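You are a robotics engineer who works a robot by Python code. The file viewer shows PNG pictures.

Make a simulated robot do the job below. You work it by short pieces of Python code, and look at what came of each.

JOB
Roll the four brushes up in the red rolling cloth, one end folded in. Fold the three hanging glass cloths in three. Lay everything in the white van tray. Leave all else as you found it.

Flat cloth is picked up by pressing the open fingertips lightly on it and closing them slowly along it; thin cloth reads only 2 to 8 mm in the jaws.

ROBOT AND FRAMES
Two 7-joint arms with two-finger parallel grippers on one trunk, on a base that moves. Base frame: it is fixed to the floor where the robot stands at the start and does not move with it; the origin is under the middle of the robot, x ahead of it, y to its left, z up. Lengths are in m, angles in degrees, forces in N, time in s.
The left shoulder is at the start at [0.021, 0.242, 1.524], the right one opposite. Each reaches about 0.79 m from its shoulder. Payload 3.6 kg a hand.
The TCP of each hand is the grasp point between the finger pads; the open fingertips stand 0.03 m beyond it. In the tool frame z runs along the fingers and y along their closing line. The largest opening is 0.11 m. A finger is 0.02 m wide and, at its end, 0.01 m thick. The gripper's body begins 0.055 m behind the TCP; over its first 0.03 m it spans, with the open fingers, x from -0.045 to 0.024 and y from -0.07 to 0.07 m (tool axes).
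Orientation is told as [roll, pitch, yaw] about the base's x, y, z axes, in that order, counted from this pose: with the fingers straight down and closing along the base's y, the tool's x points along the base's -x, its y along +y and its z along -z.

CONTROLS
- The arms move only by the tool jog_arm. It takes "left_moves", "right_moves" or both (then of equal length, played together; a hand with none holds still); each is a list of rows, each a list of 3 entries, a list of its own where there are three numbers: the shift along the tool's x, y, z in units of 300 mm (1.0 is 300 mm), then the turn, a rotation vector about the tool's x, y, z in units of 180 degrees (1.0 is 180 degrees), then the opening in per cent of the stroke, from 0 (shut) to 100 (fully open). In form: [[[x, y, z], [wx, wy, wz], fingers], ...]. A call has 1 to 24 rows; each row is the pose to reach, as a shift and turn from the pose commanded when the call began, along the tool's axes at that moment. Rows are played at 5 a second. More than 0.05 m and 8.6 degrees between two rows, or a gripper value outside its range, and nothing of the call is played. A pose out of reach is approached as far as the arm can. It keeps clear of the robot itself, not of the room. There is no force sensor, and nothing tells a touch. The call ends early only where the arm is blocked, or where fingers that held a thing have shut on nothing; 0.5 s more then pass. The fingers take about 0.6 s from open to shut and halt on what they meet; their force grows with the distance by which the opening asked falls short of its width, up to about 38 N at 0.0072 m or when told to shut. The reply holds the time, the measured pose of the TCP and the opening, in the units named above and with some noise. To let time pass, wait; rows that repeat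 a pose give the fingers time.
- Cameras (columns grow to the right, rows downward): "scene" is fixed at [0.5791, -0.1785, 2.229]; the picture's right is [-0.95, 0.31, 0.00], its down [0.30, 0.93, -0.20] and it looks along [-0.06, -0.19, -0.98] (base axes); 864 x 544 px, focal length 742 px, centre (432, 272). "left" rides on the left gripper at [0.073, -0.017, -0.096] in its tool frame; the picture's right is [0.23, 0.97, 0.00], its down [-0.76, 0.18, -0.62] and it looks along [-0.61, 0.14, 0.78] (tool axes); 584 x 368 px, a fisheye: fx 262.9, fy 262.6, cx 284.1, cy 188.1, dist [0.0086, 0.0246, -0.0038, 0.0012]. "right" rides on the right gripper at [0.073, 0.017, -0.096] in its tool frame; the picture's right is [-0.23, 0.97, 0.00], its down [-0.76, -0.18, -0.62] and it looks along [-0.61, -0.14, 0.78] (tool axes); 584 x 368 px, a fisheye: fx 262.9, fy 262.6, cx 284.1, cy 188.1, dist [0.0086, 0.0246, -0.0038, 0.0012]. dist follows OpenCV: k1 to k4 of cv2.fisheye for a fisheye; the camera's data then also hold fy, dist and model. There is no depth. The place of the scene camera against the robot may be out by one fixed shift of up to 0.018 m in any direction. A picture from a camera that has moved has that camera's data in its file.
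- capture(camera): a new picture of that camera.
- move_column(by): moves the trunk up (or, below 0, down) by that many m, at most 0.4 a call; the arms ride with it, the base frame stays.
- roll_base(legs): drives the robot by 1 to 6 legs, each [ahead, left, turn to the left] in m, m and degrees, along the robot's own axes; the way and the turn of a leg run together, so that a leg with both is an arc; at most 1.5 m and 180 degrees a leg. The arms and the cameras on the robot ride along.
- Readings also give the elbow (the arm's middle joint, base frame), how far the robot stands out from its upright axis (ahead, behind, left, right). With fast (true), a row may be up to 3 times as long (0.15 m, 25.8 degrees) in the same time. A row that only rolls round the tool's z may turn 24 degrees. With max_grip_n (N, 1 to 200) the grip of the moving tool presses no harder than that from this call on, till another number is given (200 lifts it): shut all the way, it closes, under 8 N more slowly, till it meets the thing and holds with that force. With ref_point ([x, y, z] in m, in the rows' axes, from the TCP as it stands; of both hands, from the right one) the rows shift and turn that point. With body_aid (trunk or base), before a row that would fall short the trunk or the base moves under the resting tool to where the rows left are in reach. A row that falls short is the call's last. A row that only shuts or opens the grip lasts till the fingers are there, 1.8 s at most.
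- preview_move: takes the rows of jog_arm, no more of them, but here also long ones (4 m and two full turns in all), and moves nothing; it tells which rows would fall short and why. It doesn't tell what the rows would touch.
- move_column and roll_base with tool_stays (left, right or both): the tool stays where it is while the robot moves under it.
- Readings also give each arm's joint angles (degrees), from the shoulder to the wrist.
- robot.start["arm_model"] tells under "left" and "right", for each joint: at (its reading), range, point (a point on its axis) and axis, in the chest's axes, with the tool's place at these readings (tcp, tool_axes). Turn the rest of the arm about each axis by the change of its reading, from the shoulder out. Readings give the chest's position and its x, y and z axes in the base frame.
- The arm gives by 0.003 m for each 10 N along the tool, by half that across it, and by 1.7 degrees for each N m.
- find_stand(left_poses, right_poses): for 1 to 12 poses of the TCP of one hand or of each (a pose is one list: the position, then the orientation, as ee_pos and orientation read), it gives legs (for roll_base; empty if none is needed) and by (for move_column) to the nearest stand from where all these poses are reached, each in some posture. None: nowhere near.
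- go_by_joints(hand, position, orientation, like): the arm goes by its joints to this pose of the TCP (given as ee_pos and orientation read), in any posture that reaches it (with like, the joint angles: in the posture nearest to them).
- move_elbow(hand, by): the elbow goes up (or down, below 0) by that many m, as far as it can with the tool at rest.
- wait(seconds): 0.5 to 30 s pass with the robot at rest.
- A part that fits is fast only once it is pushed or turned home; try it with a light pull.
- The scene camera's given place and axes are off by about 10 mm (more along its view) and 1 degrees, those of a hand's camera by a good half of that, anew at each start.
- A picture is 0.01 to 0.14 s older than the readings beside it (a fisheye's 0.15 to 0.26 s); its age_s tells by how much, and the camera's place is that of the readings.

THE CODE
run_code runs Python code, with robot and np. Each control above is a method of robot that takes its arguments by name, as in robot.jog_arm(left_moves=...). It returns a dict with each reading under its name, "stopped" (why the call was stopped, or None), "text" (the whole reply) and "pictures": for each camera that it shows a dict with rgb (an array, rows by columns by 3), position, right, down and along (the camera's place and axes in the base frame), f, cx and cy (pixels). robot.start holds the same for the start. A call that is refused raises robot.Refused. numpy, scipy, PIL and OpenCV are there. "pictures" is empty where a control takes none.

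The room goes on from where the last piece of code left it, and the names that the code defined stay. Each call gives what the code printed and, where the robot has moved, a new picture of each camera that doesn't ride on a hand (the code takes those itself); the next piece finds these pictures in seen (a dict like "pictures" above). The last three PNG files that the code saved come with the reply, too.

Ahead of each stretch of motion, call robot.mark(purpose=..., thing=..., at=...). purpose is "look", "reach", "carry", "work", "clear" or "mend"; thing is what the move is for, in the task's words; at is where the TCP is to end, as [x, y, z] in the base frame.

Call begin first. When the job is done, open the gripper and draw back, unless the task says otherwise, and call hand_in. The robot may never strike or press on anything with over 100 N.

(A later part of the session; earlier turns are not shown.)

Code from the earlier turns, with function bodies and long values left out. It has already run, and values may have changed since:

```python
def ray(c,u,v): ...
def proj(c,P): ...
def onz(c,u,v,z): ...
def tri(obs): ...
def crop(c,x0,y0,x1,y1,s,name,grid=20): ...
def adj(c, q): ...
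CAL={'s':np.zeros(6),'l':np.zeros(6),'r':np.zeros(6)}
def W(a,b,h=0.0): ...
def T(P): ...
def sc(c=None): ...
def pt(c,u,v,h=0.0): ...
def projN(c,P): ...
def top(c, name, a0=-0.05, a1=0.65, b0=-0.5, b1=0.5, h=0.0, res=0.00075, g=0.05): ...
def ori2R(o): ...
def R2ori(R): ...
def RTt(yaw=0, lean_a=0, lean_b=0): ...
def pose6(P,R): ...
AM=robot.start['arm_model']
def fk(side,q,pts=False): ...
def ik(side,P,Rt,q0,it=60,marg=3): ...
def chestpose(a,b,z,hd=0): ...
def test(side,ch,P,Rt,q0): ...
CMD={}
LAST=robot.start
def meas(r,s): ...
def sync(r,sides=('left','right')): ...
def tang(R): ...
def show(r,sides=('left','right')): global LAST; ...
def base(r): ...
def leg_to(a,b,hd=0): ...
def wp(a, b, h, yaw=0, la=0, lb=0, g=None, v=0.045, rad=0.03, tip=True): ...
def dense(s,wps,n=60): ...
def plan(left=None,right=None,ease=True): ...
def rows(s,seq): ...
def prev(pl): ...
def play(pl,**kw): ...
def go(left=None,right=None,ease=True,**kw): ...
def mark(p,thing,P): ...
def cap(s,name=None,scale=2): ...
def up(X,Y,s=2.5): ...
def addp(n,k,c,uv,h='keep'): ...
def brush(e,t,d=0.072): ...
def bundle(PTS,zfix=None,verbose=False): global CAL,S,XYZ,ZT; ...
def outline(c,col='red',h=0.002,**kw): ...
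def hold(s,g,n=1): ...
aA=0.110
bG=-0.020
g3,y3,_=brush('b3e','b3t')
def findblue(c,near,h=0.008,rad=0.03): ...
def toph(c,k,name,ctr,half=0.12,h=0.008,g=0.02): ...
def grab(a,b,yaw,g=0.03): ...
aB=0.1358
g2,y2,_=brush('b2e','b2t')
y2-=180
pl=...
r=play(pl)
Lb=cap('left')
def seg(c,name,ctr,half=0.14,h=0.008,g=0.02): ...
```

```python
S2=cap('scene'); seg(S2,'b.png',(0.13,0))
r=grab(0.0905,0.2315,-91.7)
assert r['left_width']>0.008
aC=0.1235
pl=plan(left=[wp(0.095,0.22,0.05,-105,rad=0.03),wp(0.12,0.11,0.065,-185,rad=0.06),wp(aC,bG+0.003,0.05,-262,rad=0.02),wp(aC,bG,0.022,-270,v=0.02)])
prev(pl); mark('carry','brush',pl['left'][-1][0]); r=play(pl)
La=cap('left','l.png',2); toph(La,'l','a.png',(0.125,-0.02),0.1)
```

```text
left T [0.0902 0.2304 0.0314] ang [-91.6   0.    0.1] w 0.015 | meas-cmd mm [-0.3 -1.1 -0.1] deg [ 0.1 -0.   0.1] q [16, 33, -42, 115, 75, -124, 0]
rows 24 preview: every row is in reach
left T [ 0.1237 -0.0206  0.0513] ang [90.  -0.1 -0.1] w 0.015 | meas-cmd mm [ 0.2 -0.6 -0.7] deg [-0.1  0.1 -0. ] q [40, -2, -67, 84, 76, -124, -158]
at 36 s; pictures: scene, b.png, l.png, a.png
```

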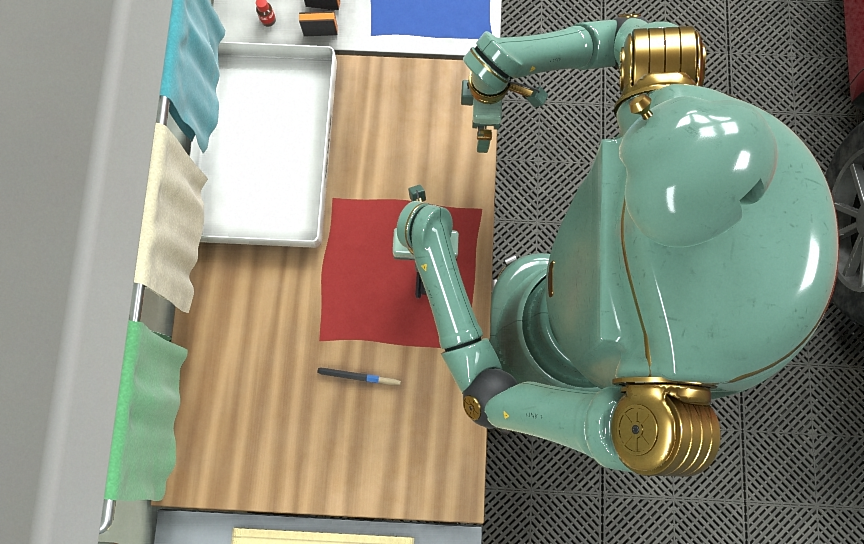

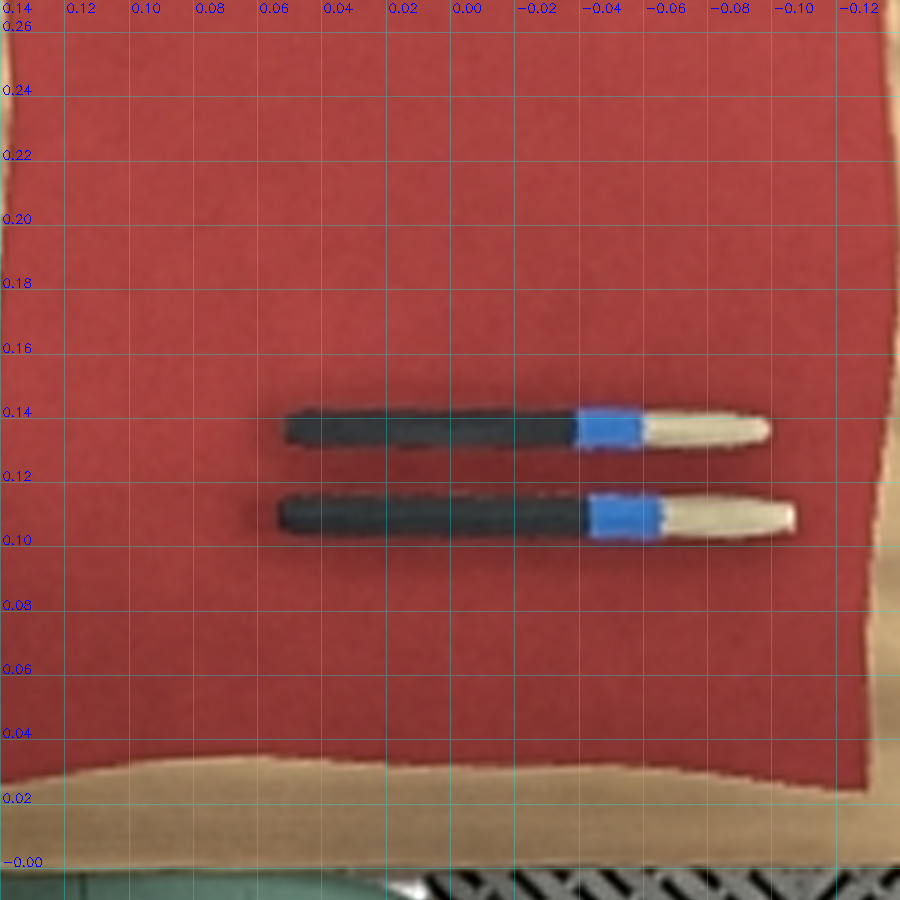

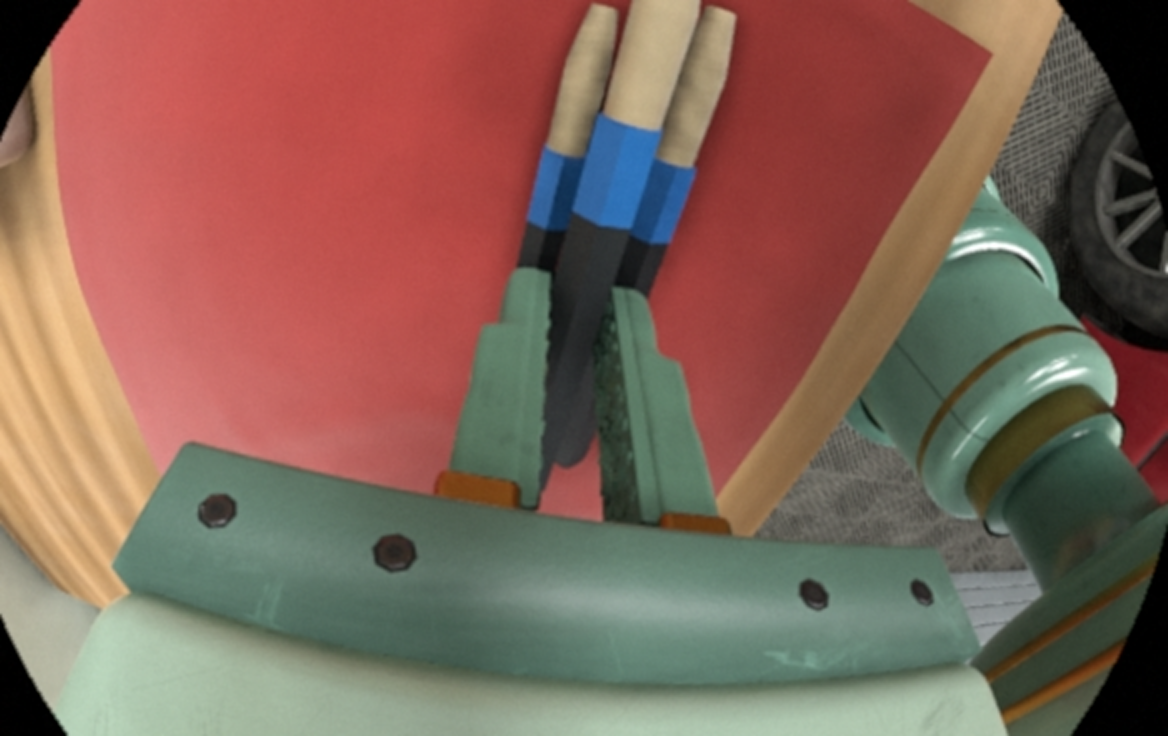

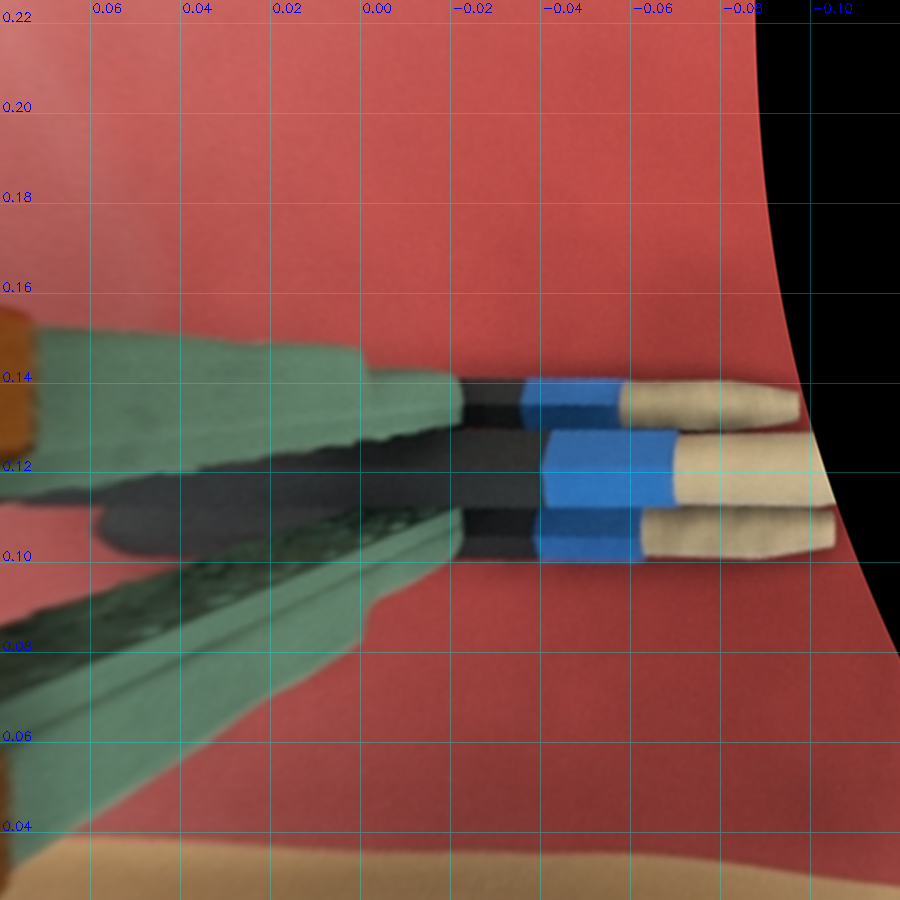

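```python
w=wp(0.1228,bG,0.0165,-270); mark('carry','brush',w['P'])
r=play({'left':[(w['P'],w['R'],0.0),(w['P'],w['R'],0.024)]})
g1,y1,_=brush('b1e','b1t'); y1-=360; g1=g1+[0,0.002]; print(g1,y1)
pl=plan(left=[wp(0.123,bG,0.06,-268,g=0.028,rad=0.03),wp(g1[0]-0.005,g1[1]-0.01,0.06,y1-4,g=0.036,rad=0.03),wp(g1[0],g1[1],0.025,y1,v=0.03)])
mark('reach','brush',pl['left'][-1][0]); r=play(pl)
Lb=cap('left'); toph(Lb,'l','b.png',g1)
S2=cap('scene'); seg(S2,'a.png',(0.13,0))
```

```text
left T [ 0.1228 -0.0213  0.0459] ang [90.  -0.2 -0.1] w 0.0238 | meas-cmd mm [ 0.  -1.3 -0.6] deg [-0.1  0.2 -0. ] q [39, -3, -66, 83, 74, -123, -159]
[0.2425 0.2055] -185.01672551369816
left T [0.2422 0.2042 0.0542] ang [175.   -0.   -0.1] w 0.035 | meas-cmd mm [-0.3 -1.3 -0.8] deg [-0.1  0.   0. ] q [39, 19, -43, 83, 78, -121, -106]
at 40 s; pictures: scene, b.png, a.png
```

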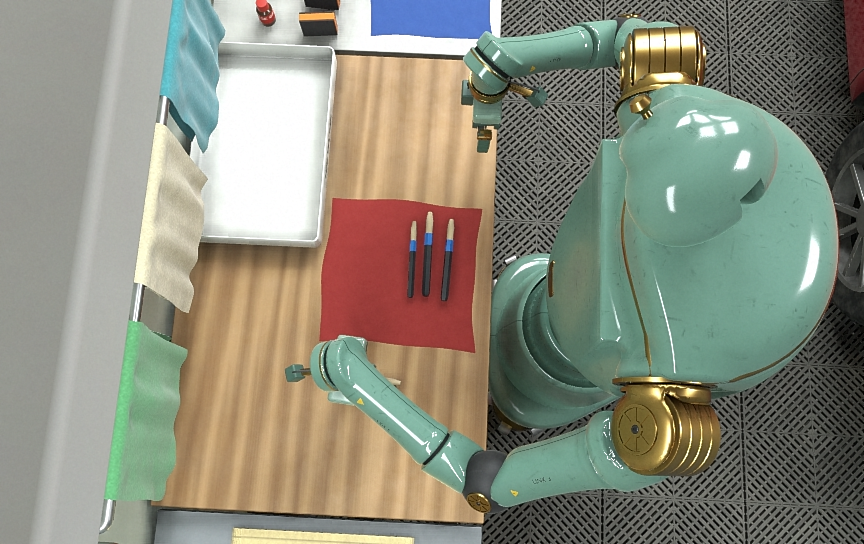

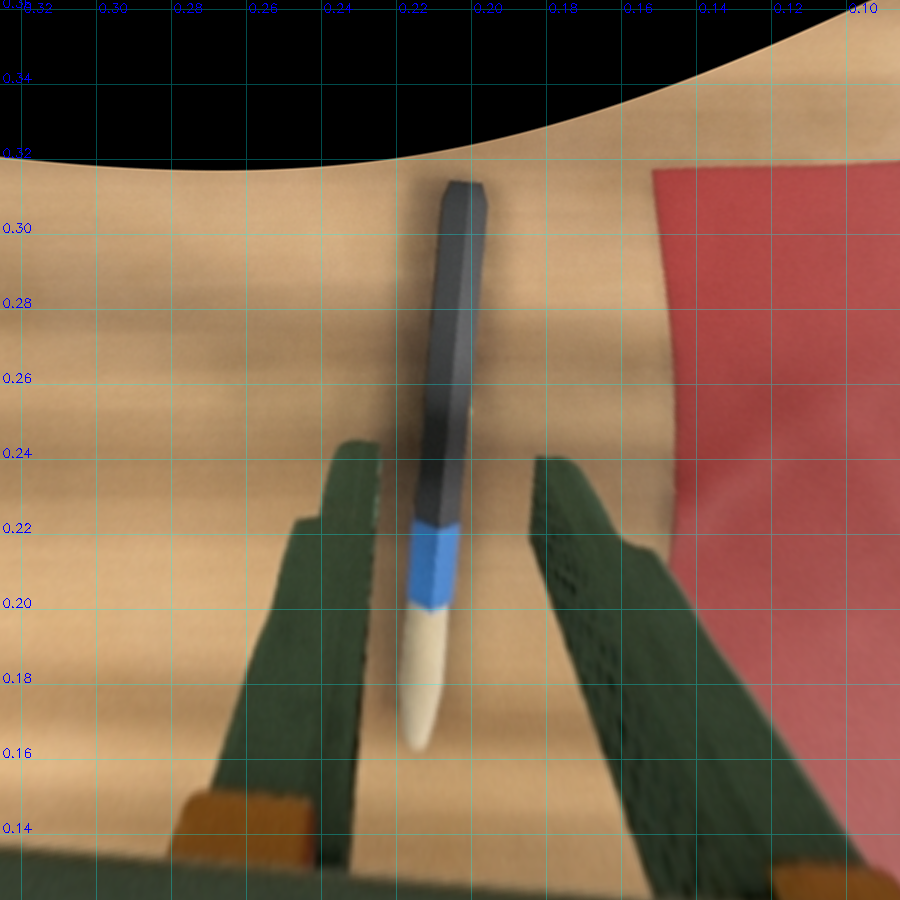

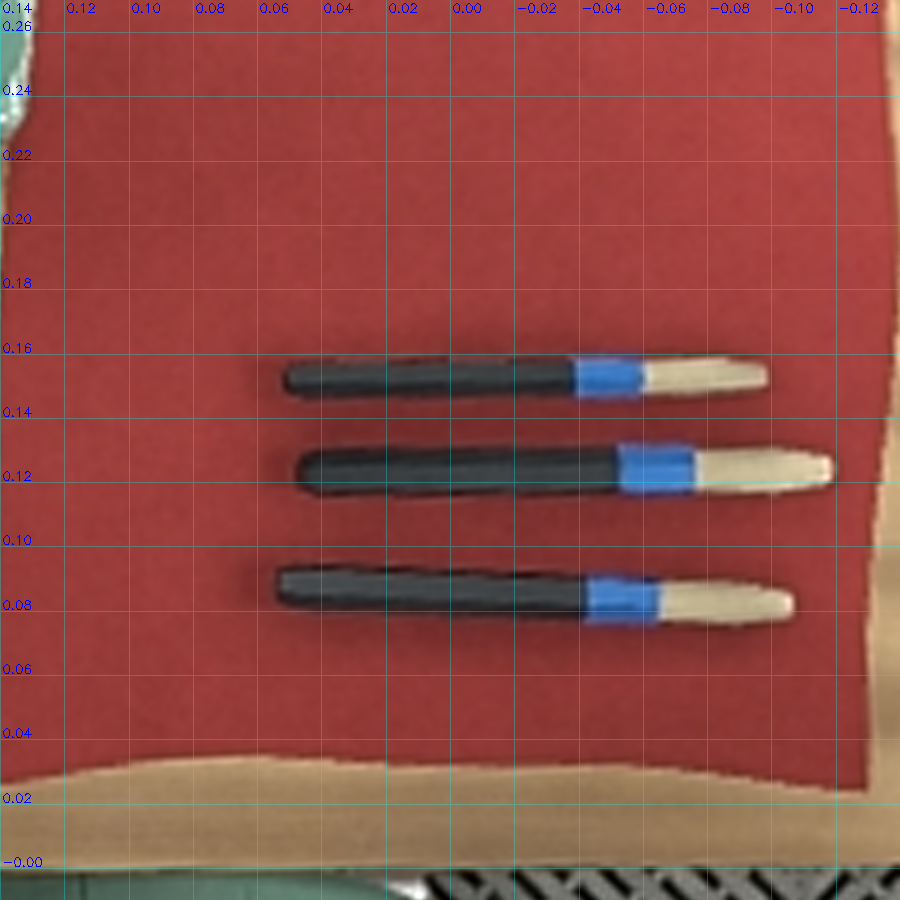

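```python
r=grab(0.2415,0.2075,-185.0)
assert r['left_width']>0.008
aD=0.105
pl=plan(left=[wp(0.235,0.2,0.055,-176,rad=0.03),wp(aD+0.003,bG+0.008,0.055,-96,rad=0.03),wp(aD,bG,0.02,-90,v=0.025,rad=0),wp(aD,bG,0.005,-90,v=0.005)])
mark('carry','brush',pl['left'][-1][0]); r=play(pl)
La=cap('left','l.png',2); toph(La,'l','a.png',(0.125,-0.02),0.1)
```

```text
left T [0.2414 0.2066 0.031 ] ang [174.9  -0.1   0. ] w 0.0129 | meas-cmd mm [-0.1 -0.9 -0.5] deg [ 0.   0.1 -0.1] q [38, 19, -44, 80, 74, -116, -110]
left T [ 0.1065 -0.0234  0.0431] ang [-90.   -0.4  -0. ] w 0.0129 | meas-cmd mm [ 1.5 -3.4  8.1] deg [-0.   0.4 -0. ] q [30, -6, -58, 85, 67, -130, 19]
at 46 s; pictures: scene, l.png, a.png
```

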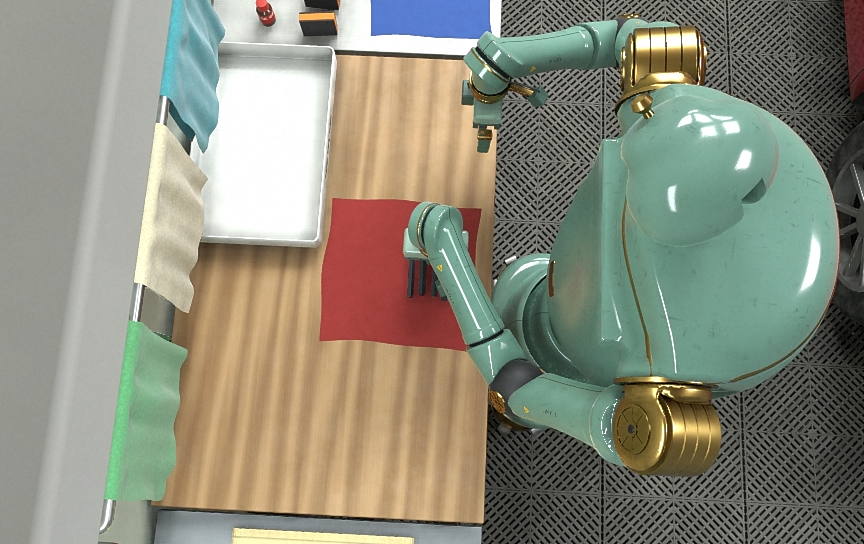

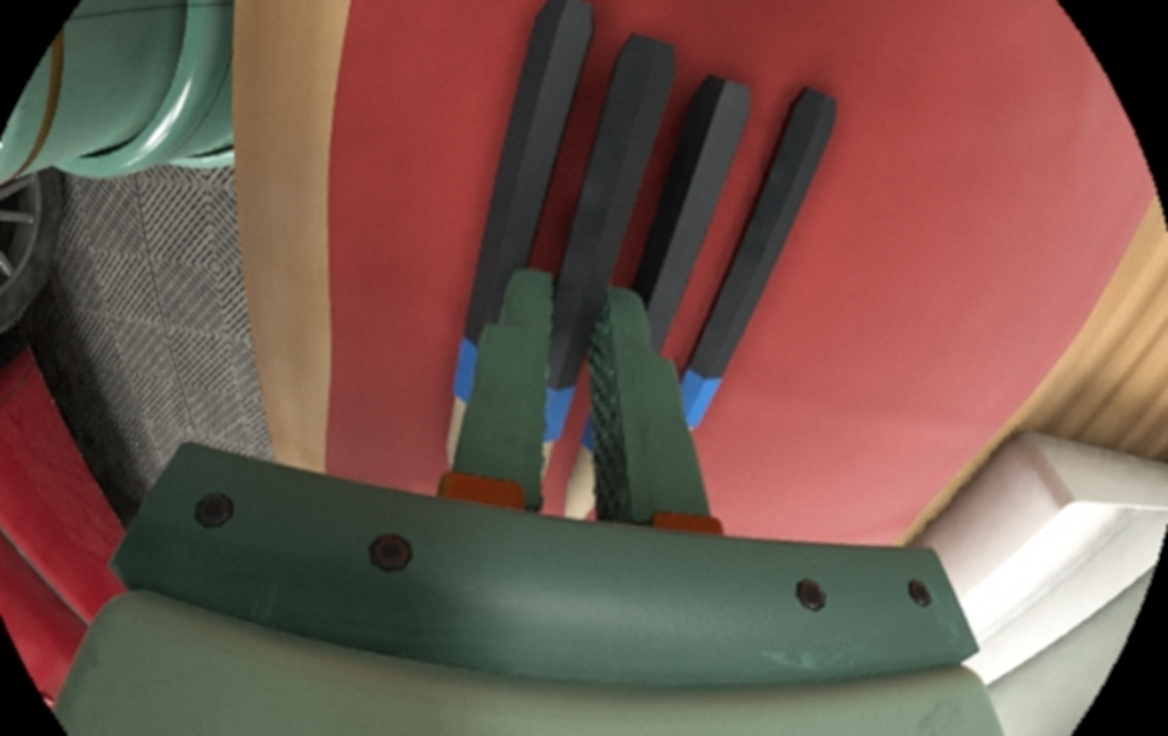

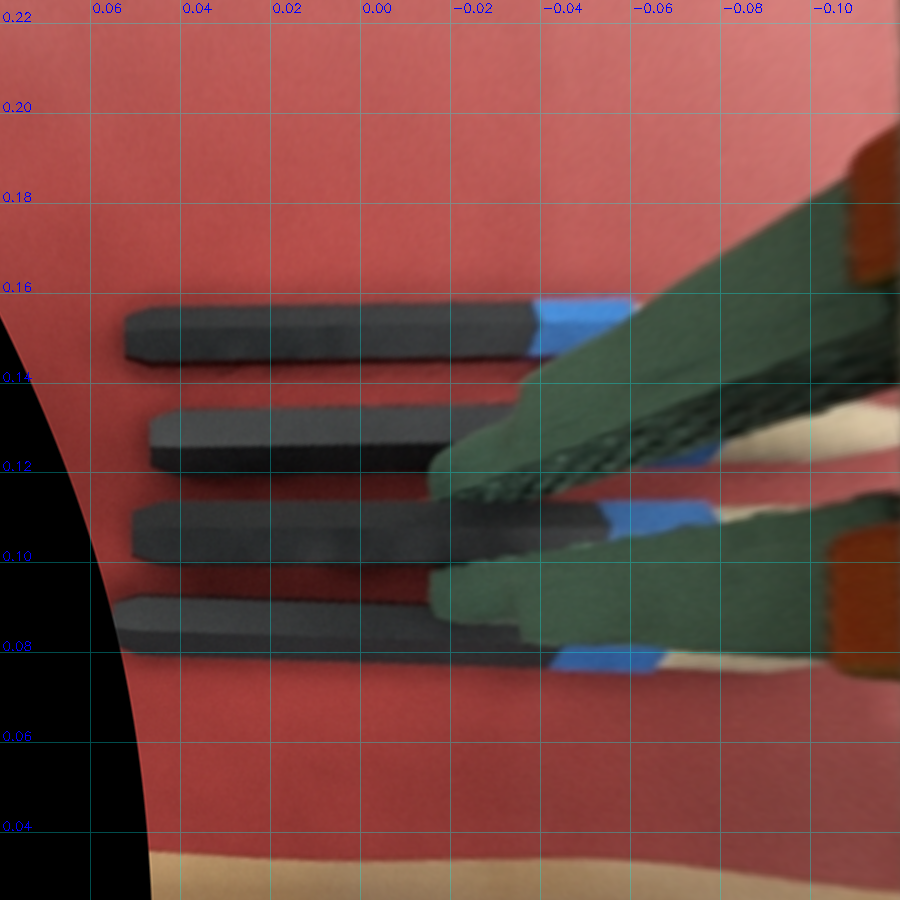

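```python
pl=plan(left=[wp(aD+0.001,bG-0.001,0.0145,-90,v=0.005)],ease=False)
pl['left'].append((pl['left'][-1][0],pl['left'][-1][1],0.022))
mark('clear','brush',pl['left'][-1][0]); r=play(pl)
pl=plan(left=[wp(0.108,bG,0.026,-90,g=0.04,v=0.02,rad=0.005),wp(0.118,bG-0.004,0.028,-90,g=0.104,v=0.02)],ease=False)
mark('reach','brushes',pl['left'][-1][0]); r=play(pl)
La=cap('left','l.png',2); toph(La,'l','a.png',(0.125,-0.02),0.1)
```

```text
left T [ 0.1055 -0.0217  0.0438] ang [-90.   -0.2   0.1] w 0.022 | meas-cmd mm [-0.5 -0.7 -0.7] deg [0.1 0.2 0. ] q [30, -6, -58, 86, 67, -131, 19]
left T [ 0.1168 -0.0242  0.0573] ang [-89.9  -0.2  -0. ] w 0.1039 | meas-cmd mm [-1.2 -0.2 -0.7] deg [-0.   0.2  0.1] q [32, -7, -57, 85, 70, -134, 20]
at 48 s; pictures: scene, l.png, a.png
```

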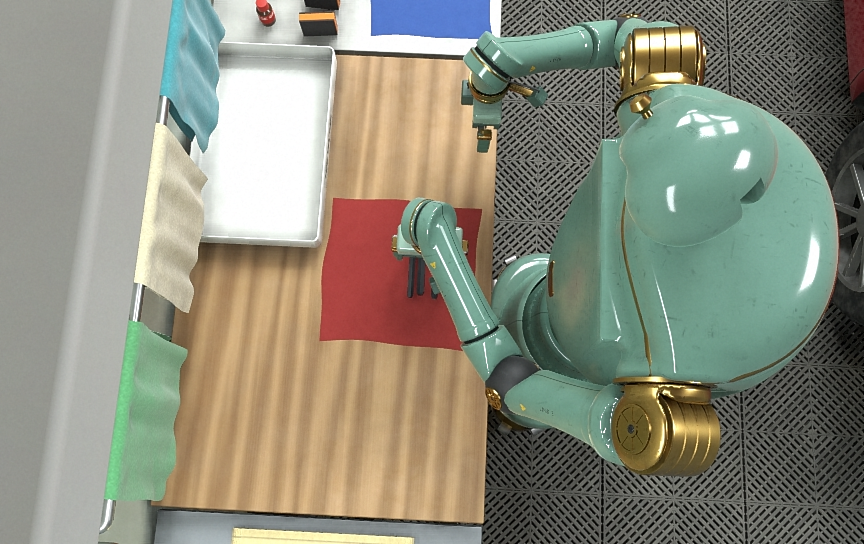

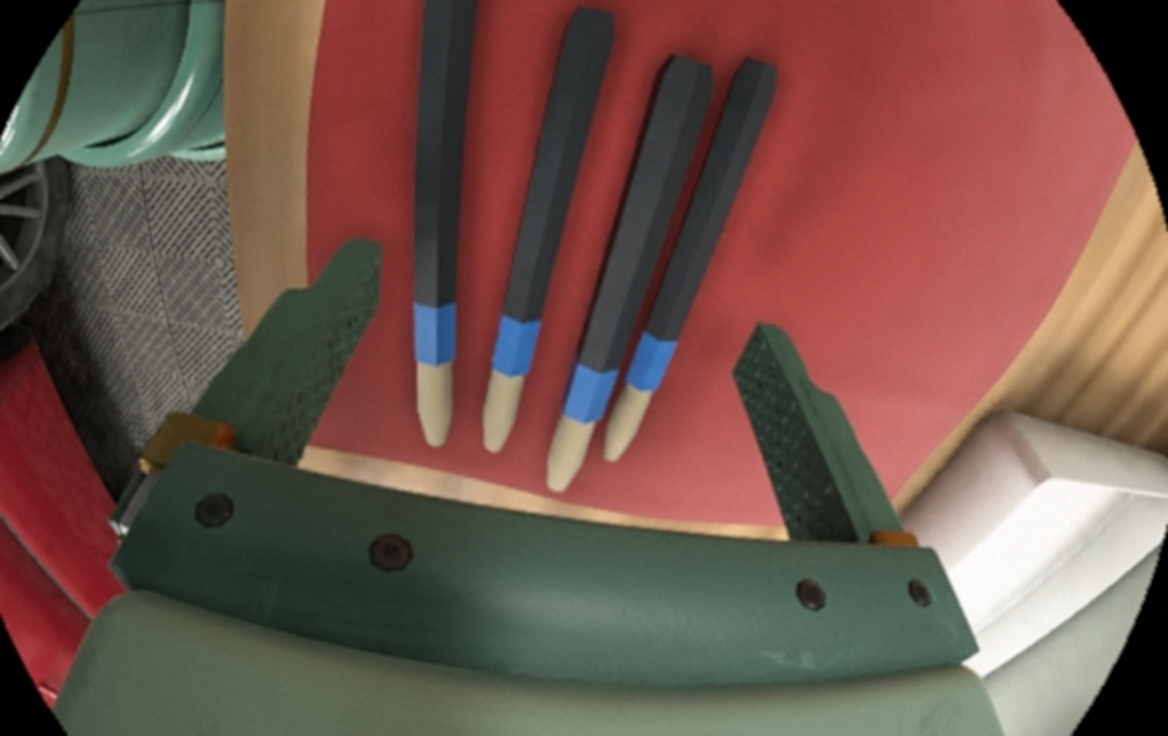

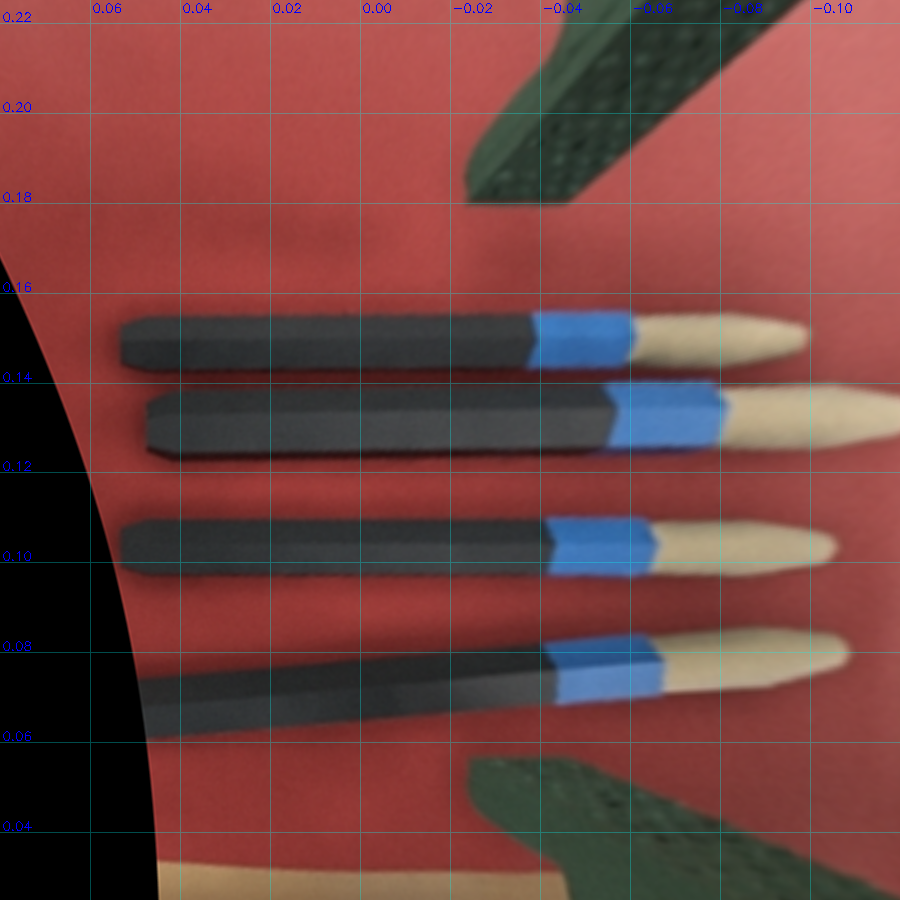

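```python
w1=wp(0.1115,-0.018,0.02,-90,g=0.107,v=0.015,rad=0.004); w2=wp(0.1115,-0.018,0.0055,-90,v=0.012,rad=0)
w3=wp(0.129,-0.018,0.0055,-90,g=0.054,v=0.01); w3['gv']=0.006
pl=plan(left=[w1,w2,w3],ease=False)
mark('work','brushes',pl['left'][-1][0]); r=play(pl,max_grip_n=10)
La=cap('left','l.png',2); toph(La,'l','a.png',(0.125,-0.02),0.1)
```

```text
left T [ 0.1283 -0.018   0.0344] ang [-90.   -0.1  -0.1] w 0.0742 | meas-cmd mm [-0.7 -0.  -1.1] deg [-0.1  0.1 -0. ] q [33, -6, -58, 80, 66, -125, 14]
at 51 s; pictures: scene, l.png, a.png
```

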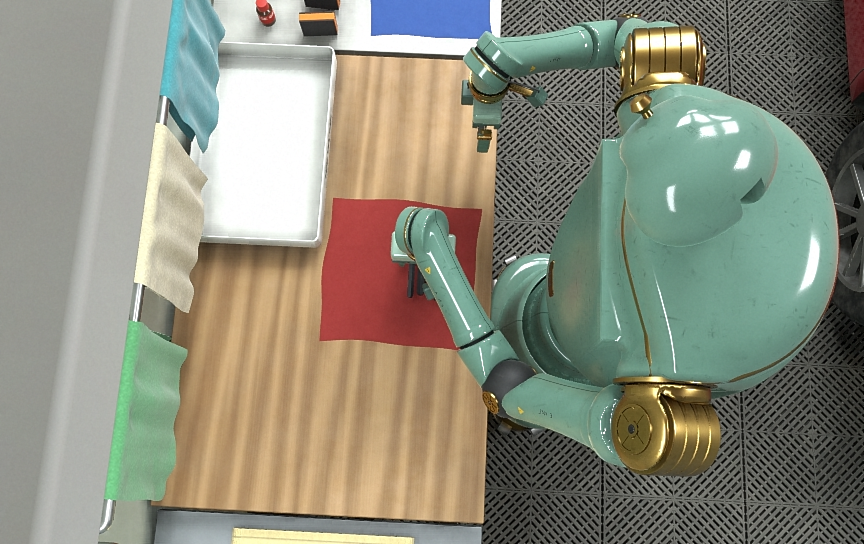

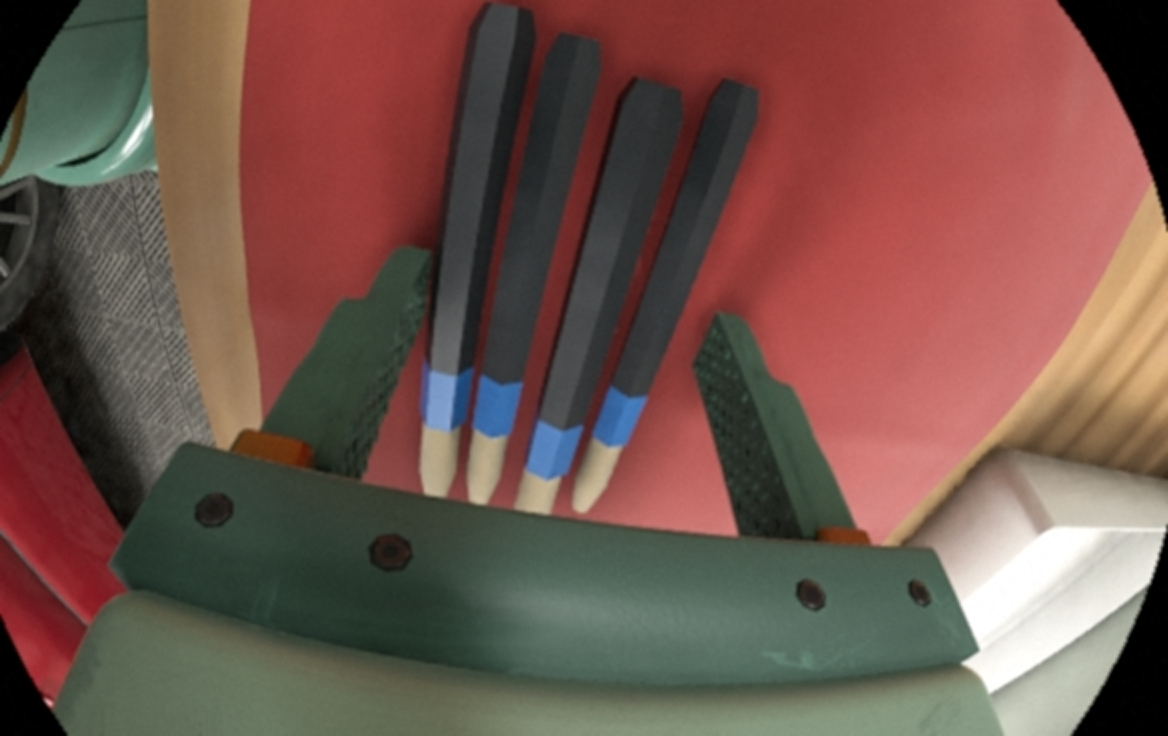

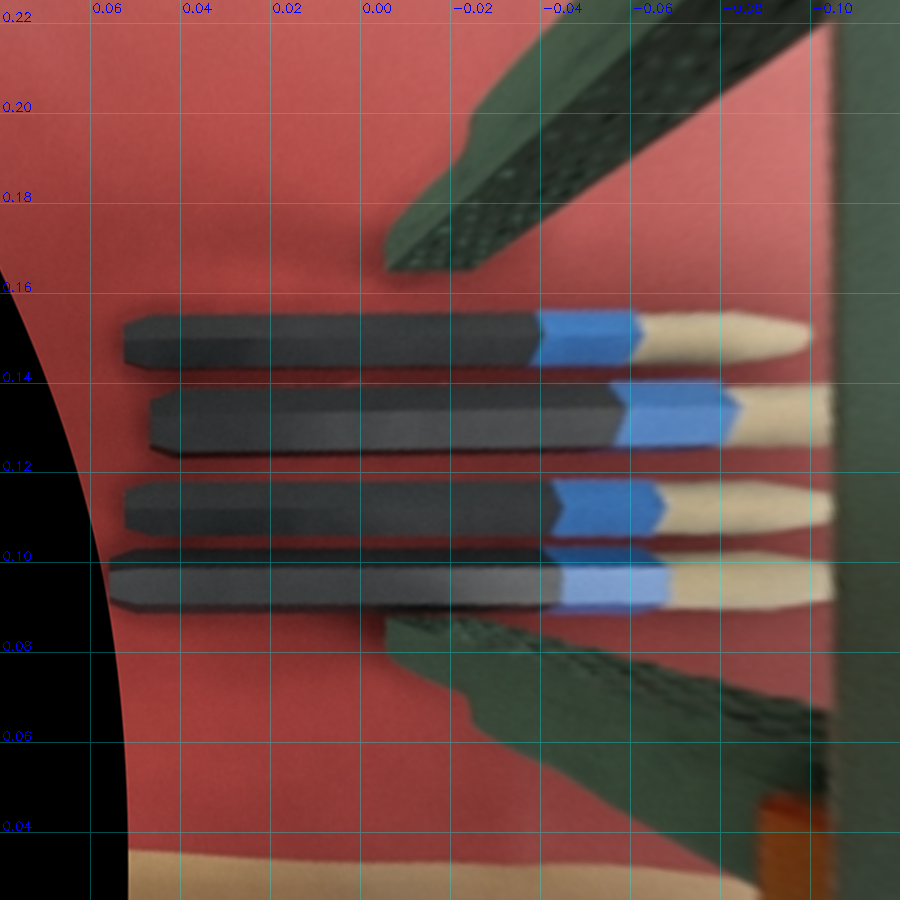

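```python
r=play(hold('left',0.056,2),max_grip_n=16)
La=cap('left','l.png',2); toph(La,'l','a.png',(0.125,-0.02),0.1)
```

```text
left T [ 0.1283 -0.0187  0.0353] ang [-90.   -0.3  -0.1] w 0.057 | meas-cmd mm [-0.7 -0.7 -0.2] deg [-0.1  0.3 -0. ] q [33, -6, -58, 80, 66, -125, 14]
at 53 s; pictures: scene, l.png, a.png
```

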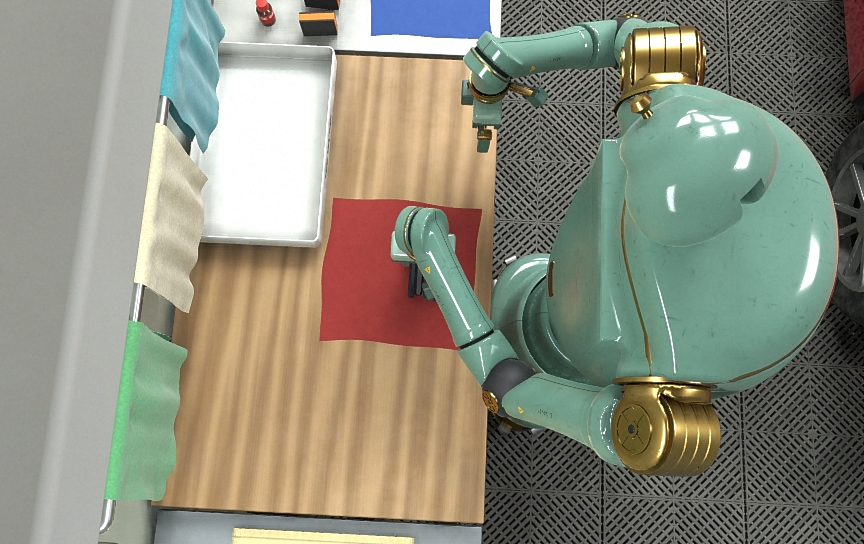

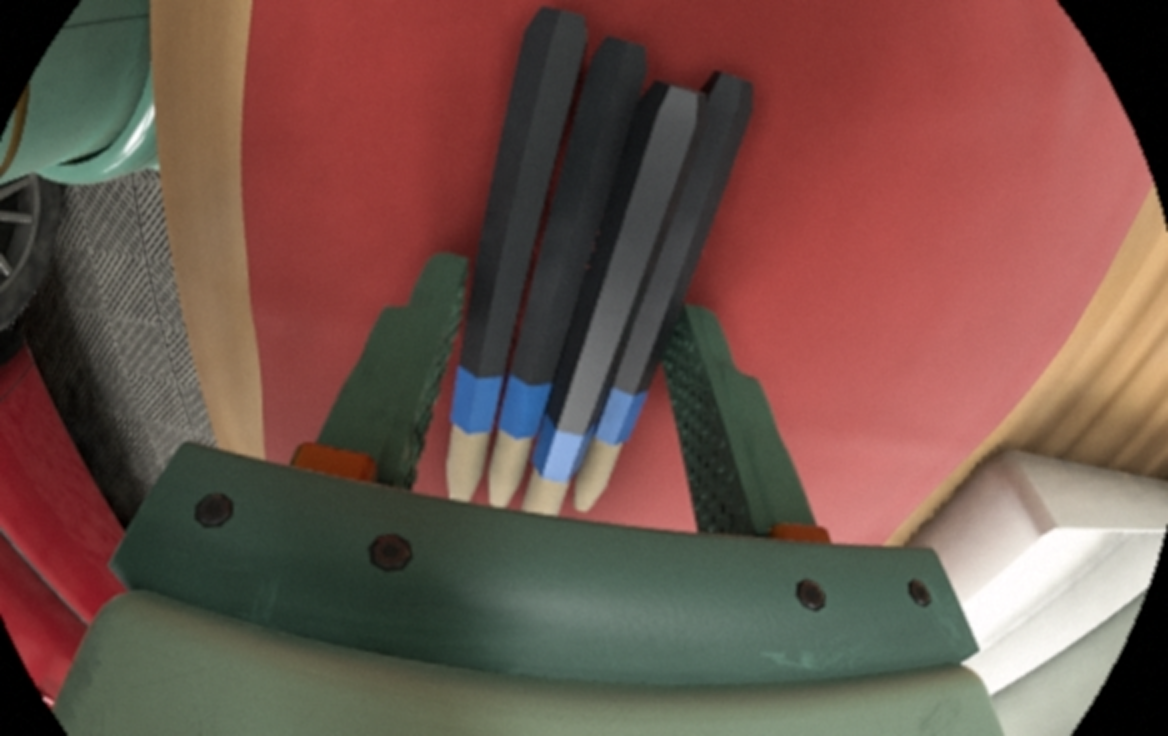

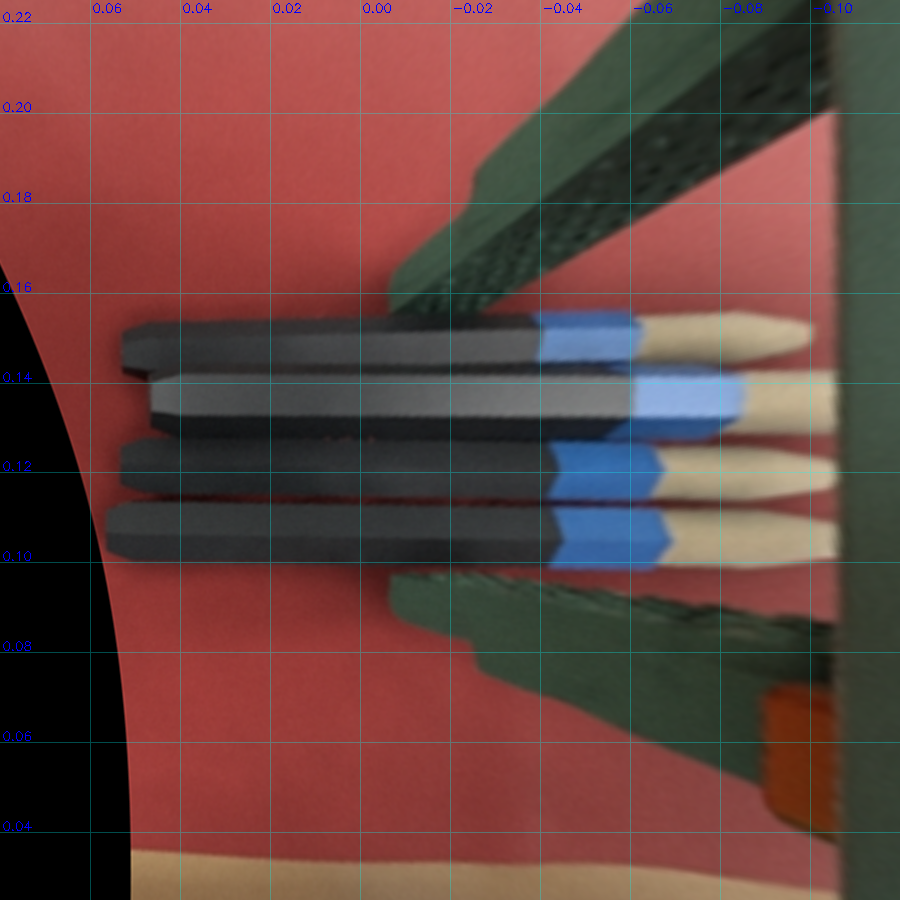

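```python
def chest_now():
    return np.array(LAST['chest position']),np.array(LAST['chest axes']).T
def scan(side,w,n=14,ch=None,seed=0):
    ch=ch or chest_now(); rng=np.random.default_rng(seed); q0=np.array(LAST[side+'_joint angles']); out=[]
    for i in range(n):
        qs=q0+(rng.normal(size=7)*[25,20,45,15,25,25,60] if i else 0)
        q,e=test(side,ch,w['P'],w['R'],qs)
        if e<0.002: out.append(np.round(q).astype(int).tolist())
    return out
for y in (0,180):
    print(y); 
    for q in scan('right',wp(0.055,0.125,0,y),10): print('  ',q)
for yR in (0,180):
    Lw=[wp(0.129,-0.018,0.05,-90,g=0.066),wp(0.28,0.11,0.06,-10,g=0.045),wp(0.29,0.12,0.0,0),wp(0.29,0.07,0.05,0),wp(0.29,0.025,0.01,0)]
    Rw=[wp(0.04,-0.2,0.1,yR*0.3),wp(0.05,0.0,0.07,yR*0.85,g=0.045),wp(0.055,0.125,0.0,yR),wp(0.055,0.07,0.05,yR),wp(0.055,0.025,0.01,yR)]
    prev(plan(Lw,Rw))
```

```text
0
180
   [32, -5, -71, 88, 161, 125, 30]
   [32, -5, -71, 88, 161, 125, 30]
   [32, -5, -71, 88, 161, 125, 30]
   [28, -6, -67, 88, 154, 128, 24]
   [32, -5, -71, 88, 161, 125, 30]
   [32, -5, -71, 88, 161, 125, 30]
   [32, -5, -71, 88, 161, 125, 30]
rows 18 preview: right hand would fall short: row 14, 15 (row 14: the arm would meet the robot's body; short by 0.01 m and 0.0 degrees; the last pose is in reach with the trunk moved by 0.2 m; with body_aid the robot looks for a place from which the rows are in reach)
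rows 26 preview: right hand would fall short: row 21 (row 21: the arm would meet the robot's body; short by 0.014 m and 194.0 degrees; the last pose is in reach with the trunk moved by -0.2 m; with body_aid the robot looks for a place from which the rows are in reach)
at 53 s; pictures: scene
```

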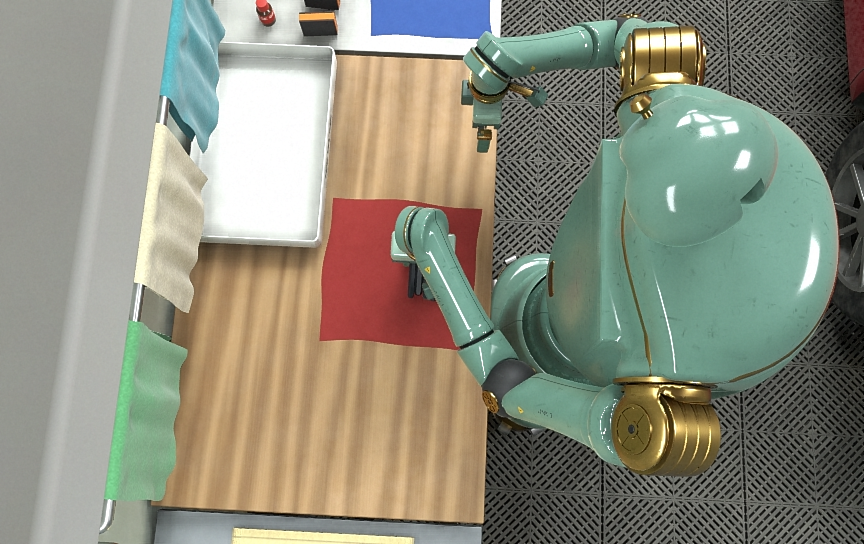

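```python
def pv(pl):
    N=len(next(iter(pl.values()))); idx=np.unique(np.round(np.linspace(0,N-1,min(N,24))).astype(int))
    return robot.preview_move(**{s+'_moves':rows(s,[q[i] for i in idx]) for s,q in pl.items()})['text']
for yR,la,aN in [(0,-12,0.06),(0,-20,0.06),(180,-12,0.06),(180,-20,0.06),(0,0,0.075),(180,0,0.075)]:
    Lw=[wp(0.129,-0.018,0.05,-90,g=0.066),wp(0.28,0.11,0.06,-10,g=0.045),wp(0.29,0.12,0.0,0),wp(0.29,0.07,0.05,0),wp(0.29,0.025,0.01,0)]
    Rw=[wp(0.05,-0.2,0.1,yR*0.3,la*.3),wp(aN,0.0,0.07,yR*0.85,la,g=0.045),wp(aN,0.125,0.0,yR,la),wp(aN,0.07,0.05,yR,la),wp(aN,0.025,0.01,yR,la)]
    print(yR,la,aN,pv(plan(Lw,Rw)))
```

```text
0 -12 0.06 right hand would fall short: row 10, 11, 12, 15 (row 10: joint 6, 7 at its end (1 is at the shoulder); short by 0.021 m and 1.0 degrees; no clear posture reaches the last pose from here; it does with the base 0.1 m ahead and 0.0 to the left; it does with the tool turned by [12.0, -27.0, -4.0] degrees about the base axes; with body_aid the robot looks for a place from which the rows are in reach)
0 -20 0.06 right hand would fall short: row 9, 10, 11, 12, 15 (row 9: joint 6, 7 at its end (1 is at the shoulder); short by 0.011 m and 1.0 degrees; the last pose is in reach with the trunk moved by -0.2 m; with body_aid the robot looks for a place from which the rows are in reach)
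180 -12 0.06 right hand would fall short: row 21 (row 21: the arm would meet the robot's body; short by 0.014 m and 193.0 degrees; the last pose is in reach with the trunk moved by -0.2 m; with body_aid the robot looks for a place from which the rows are in reach)
180 -20 0.06 right hand would fall short: row 21 (row 21: the arm would meet the robot's body; short by 0.015 m and 193.0 degrees; the last pose is in reach with the trunk moved by -0.2 m; with body_aid the robot looks for a place from which the rows are in reach)
0 0 0.075 right hand would fall short: row 14, 15 (row 14: the arm would meet the robot's body; short by 0.008 m and 0.0 degrees; no clear posture reaches the last pose from here; it does with the base 0.071 m ahead and 0.071 to the left; it does with the tool turned by [12.0, -28.0, 0.0] degrees about the base axes; with body_aid the robot looks for a place from which the rows are in reach)
180 0 0.075 right hand would fall short: row 21 (row 21: the arm would meet the robot's body; short by 0.014 m and 193.0 degrees; the last pose is in reach with the trunk moved by -0.2 m; with body_aid the robot looks for a place from which the rows are in reach)
at 53 s; pictures: scene
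```

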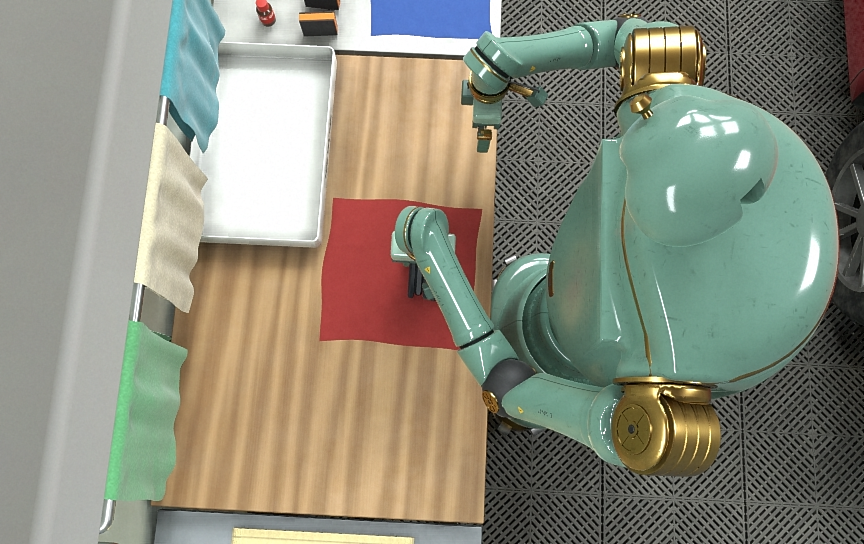

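```python
def allik(side,w,ch=None,n=60,seed=1):
    ch=ch or chest_now(); rng=np.random.default_rng(seed); rg=np.array(AM[side]['range']); out=[]
    for i in range(n):
        q,e=test(side,ch,w['P'],w['R'],rng.uniform(rg[:,0]*.6,rg[:,1]*.7))
        if e<0.002:
            el=T(ch[0]+ch[1]@fk(side,q,True)[2][3]); out.append((np.sign(q[5]),round(q[2]),np.round(q).astype(int).tolist(),np.round(el,2).tolist()))
    out.sort(); return out
for o in allik('right',wp(0.055,0.125,0,0))[::2]: print(o[2:])
print()
for o in allik('right',wp(0.055,0.125,0,180))[::2]: print(o[2:])
print()
for o in allik('right',wp(0.05,-0.11,0,90))[::2]: print(o[2:])
print(T(LAST['right_elbow']),T(LAST['left_elbow']))
```

```text
([48, -2, -88, 88, 79, -111, 124], [0.03, -0.16, 0.24])
([37, -3, -77, 88, 73, -121, 121], [-0.01, -0.16, 0.21])
([27, -7, -66, 88, 65, -129, 115], [-0.06, -0.14, 0.18])
([25, -8, -63, 88, 62, -130, 113], [-0.07, -0.13, 0.18])
([22, -9, -60, 88, 59, -131, 111], [-0.08, -0.13, 0.18])
([13, -15, -50, 88, 46, -133, 100], [-0.12, -0.1, 0.17])
([11, -17, -48, 88, 43, -133, 97], [-0.13, -0.09, 0.17])
([11, -17, -47, 88, 42, -132, 96], [-0.14, -0.09, 0.17])
([10, -18, -46, 88, 40, -132, 94], [-0.14, -0.08, 0.18])
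([8, -20, -44, 88, 36, -131, 91], [-0.15, -0.08, 0.18])
([8, -20, -44, 88, 36, -131, 91], [-0.15, -0.08, 0.18])
([8, -20, -44, 88, 36, -131, 91], [-0.15, -0.08, 0.18])
([8, -20, -44, 88, 36, -131, 91], [-0.15, -0.08, 0.18])
([8, -20, -44, 88, 36, -131, 91], [-0.15, -0.08, 0.18])
([8, -20, -44, 88, 36, -131, 91], [-0.15, -0.08, 0.18])
([85, -14, -129, 88, -117, 63, -88], [0.1, -0.1, 0.39])
([56, -2, -97, 88, -160, 102, -117], [0.05, -0.16, 0.27])
([55, -2, -96, 88, -161, 103, -118], [0.05, -0.16, 0.26])
([19, -11, -57, 88, 139, 132, -169], [-0.09, -0.12, 0.17])

([79, -11, -123, 88, 94, -71, -53], [0.1, -0.12, 0.37])
([51, -2, -91, 88, 81, -108, -55], [0.04, -0.16, 0.25])
([39, -3, -79, 88, 74, -119, -58], [-0.01, -0.16, 0.21])
([17, -12, -55, 88, 53, -133, -74], [-0.1, -0.11, 0.17])
([8, -20, -44, 88, 36, -131, -89], [-0.15, -0.08, 0.18])
([8, -20, -44, 88, 36, -131, -88], [-0.15, -0.08, 0.18])
([77, -10, -121, 88, -128, 74, 86], [0.1, -0.13, 0.36])
([59, -3, -100, 88, -156, 98, 66], [0.06, -0.16, 0.28])
([57, -2, -99, 88, -158, 100, 65], [0.06, -0.16, 0.27])
([57, -2, -98, 88, -159, 101, 64], [0.06, -0.16, 0.27])
([8, -20, -44, 88, 120, 131, -5], [-0.15, -0.08, 0.18])
([8, -20, -44, 88, 120, 131, -5], [-0.15, -0.08, 0.18])
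([8, -20, -44, 88, 120, 131, -5], [-0.15, -0.08, 0.18])
([8, -20, -44, 88, 120, 131, -5], [-0.15, -0.08, 0.18])

([86, 29, -135, 120, 71, -64, 34], [0.09, -0.33, 0.4])
([69, 38, -113, 120, 74, -82, 27], [0.04, -0.37, 0.34])
([39, 41, -79, 120, 75, -105, 20], [-0.04, -0.38, 0.26])
([30, 39, -69, 120, 75, -112, 17], [-0.06, -0.38, 0.23])
([23, 36, -60, 120, 74, -118, 15], [-0.09, -0.36, 0.21])
([18, 34, -54, 120, 73, -122, 13], [-0.1, -0.35, 0.2])
([12, 29, -46, 120, 72, -128, 10], [-0.13, -0.33, 0.18])
([6, 23, -38, 120, 69, -134, 5], [-0.16, -0.31, 0.17])
([6, 23, -38, 120, 69, -134, 5], [-0.16, -0.31, 0.17])
([-1, 14, -29, 120, 64, -140, -3], [-0.19, -0.26, 0.15])
([-8, -4, -15, 120, 47, -141, -24], [-0.22, -0.17, 0.15])
([-10, -14, -9, 120, 35, -136, -38], [-0.23, -0.12, 0.16])
([-11, -18, -6, 120, 29, -134, -45], [-0.23, -0.1, 0.17])
([-11, -20, -5, 120, 27, -133, -47], [-0.23, -0.09, 0.17])
([93, 21, -144, 120, -141, 54, -169], [0.11, -0.3, 0.43])
([68, 39, -112, 120, -154, 83, 159], [0.04, -0.38, 0.34])
([55, 41, -97, 120, -161, 93, 147], [0.01, -0.39, 0.3])
([8, 25, -41, 120, 154, 132, 90], [-0.15, -0.32, 0.17])
([-9, -9, -12, 120, 115, 139, 43], [-0.23, -0.15, 0.16])
([-9, -10, -11, 120, 114, 139, 42], [-0.23, -0.14, 0.16])
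([-11, -20, -5, 120, 110, 133, 35], [-0.23, -0.09, 0.17])
[-0.2061 -0.3824  0.2072] [-0.0264  0.2251  0.1993]
at 53 s; pictures: none, as the robot has not moved
```

```python
ch=chest_now(); wR=wp(0.06,0.04,0.11,0)
qt,e=test('right',ch,wR['P'],wR['R'],[50,10,-85,100,85,-120,130]); print(np.round(qt),e)
q0=np.array(LAST['right_joint angles'])
for s in np.linspace(0,1,11):
    P,Rm,PP,_=fk('right',q0+(qt-q0)*s,True); print(round(s,1),'tip',T(ch[0]+ch[1]@(P+0.03*Rm[:,2])),'wrist',T(ch[0]+ch[1]@PP[5]),'elbow',T(ch[0]+ch[1]@PP[3]))
```

```text
[  58.   13.  -83.  116.  103. -129.  142.] 7.612784670645973e-06
0.0 tip [ 0.0352 -0.2706  0.1048] wrist [ 0.0336 -0.2715  0.3248] elbow [-0.2065 -0.3826  0.2071]
0.1 tip [ 0.1361 -0.2957  0.125 ] wrist [ 0.0507 -0.2423  0.3206] elbow [-0.1786 -0.3691  0.1975]
0.2 tip [ 0.2325 -0.2769  0.1929] wrist [ 0.0657 -0.2099  0.3198] elbow [-0.1494 -0.3553  0.1918]
0.3 tip [ 0.2928 -0.2082  0.2902] wrist [ 0.0776 -0.1753  0.322 ] elbow [-0.1194 -0.3413  0.19  ]
0.4 tip [ 0.2938 -0.1     0.3854] wrist [ 0.0856 -0.1394  0.3263] elbow [-0.0894 -0.3271  0.1922]
0.5 tip [0.2319 0.0215 0.4432] wrist [ 0.0892 -0.1033  0.3314] elbow [-0.0598 -0.313   0.1985]
0.6 tip [0.1288 0.1226 0.438 ] wrist [ 0.0886 -0.0682  0.3362] elbow [-0.0311 -0.2989  0.2085]
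0.7 tip [0.0258 0.1749 0.3678] wrist [ 0.0842 -0.0353  0.3394] elbow [-0.0038 -0.285   0.2222]
0.8 tip [-0.0326  0.1669  0.2586] wrist [ 0.077  -0.0057  0.3399] elbow [ 0.0216 -0.2714  0.2393]
0.9 tip [-0.0193  0.1111  0.157 ] wrist [0.0684 0.0197 0.3369] elbow [ 0.0448 -0.2582  0.2594]
1.0 tip [0.06 0.04 0.11] wrist [0.06 0.04 0.33] elbow [ 0.0654 -0.2455  0.2822]
at 53 s; pictures: none, as the robot has not moved
```

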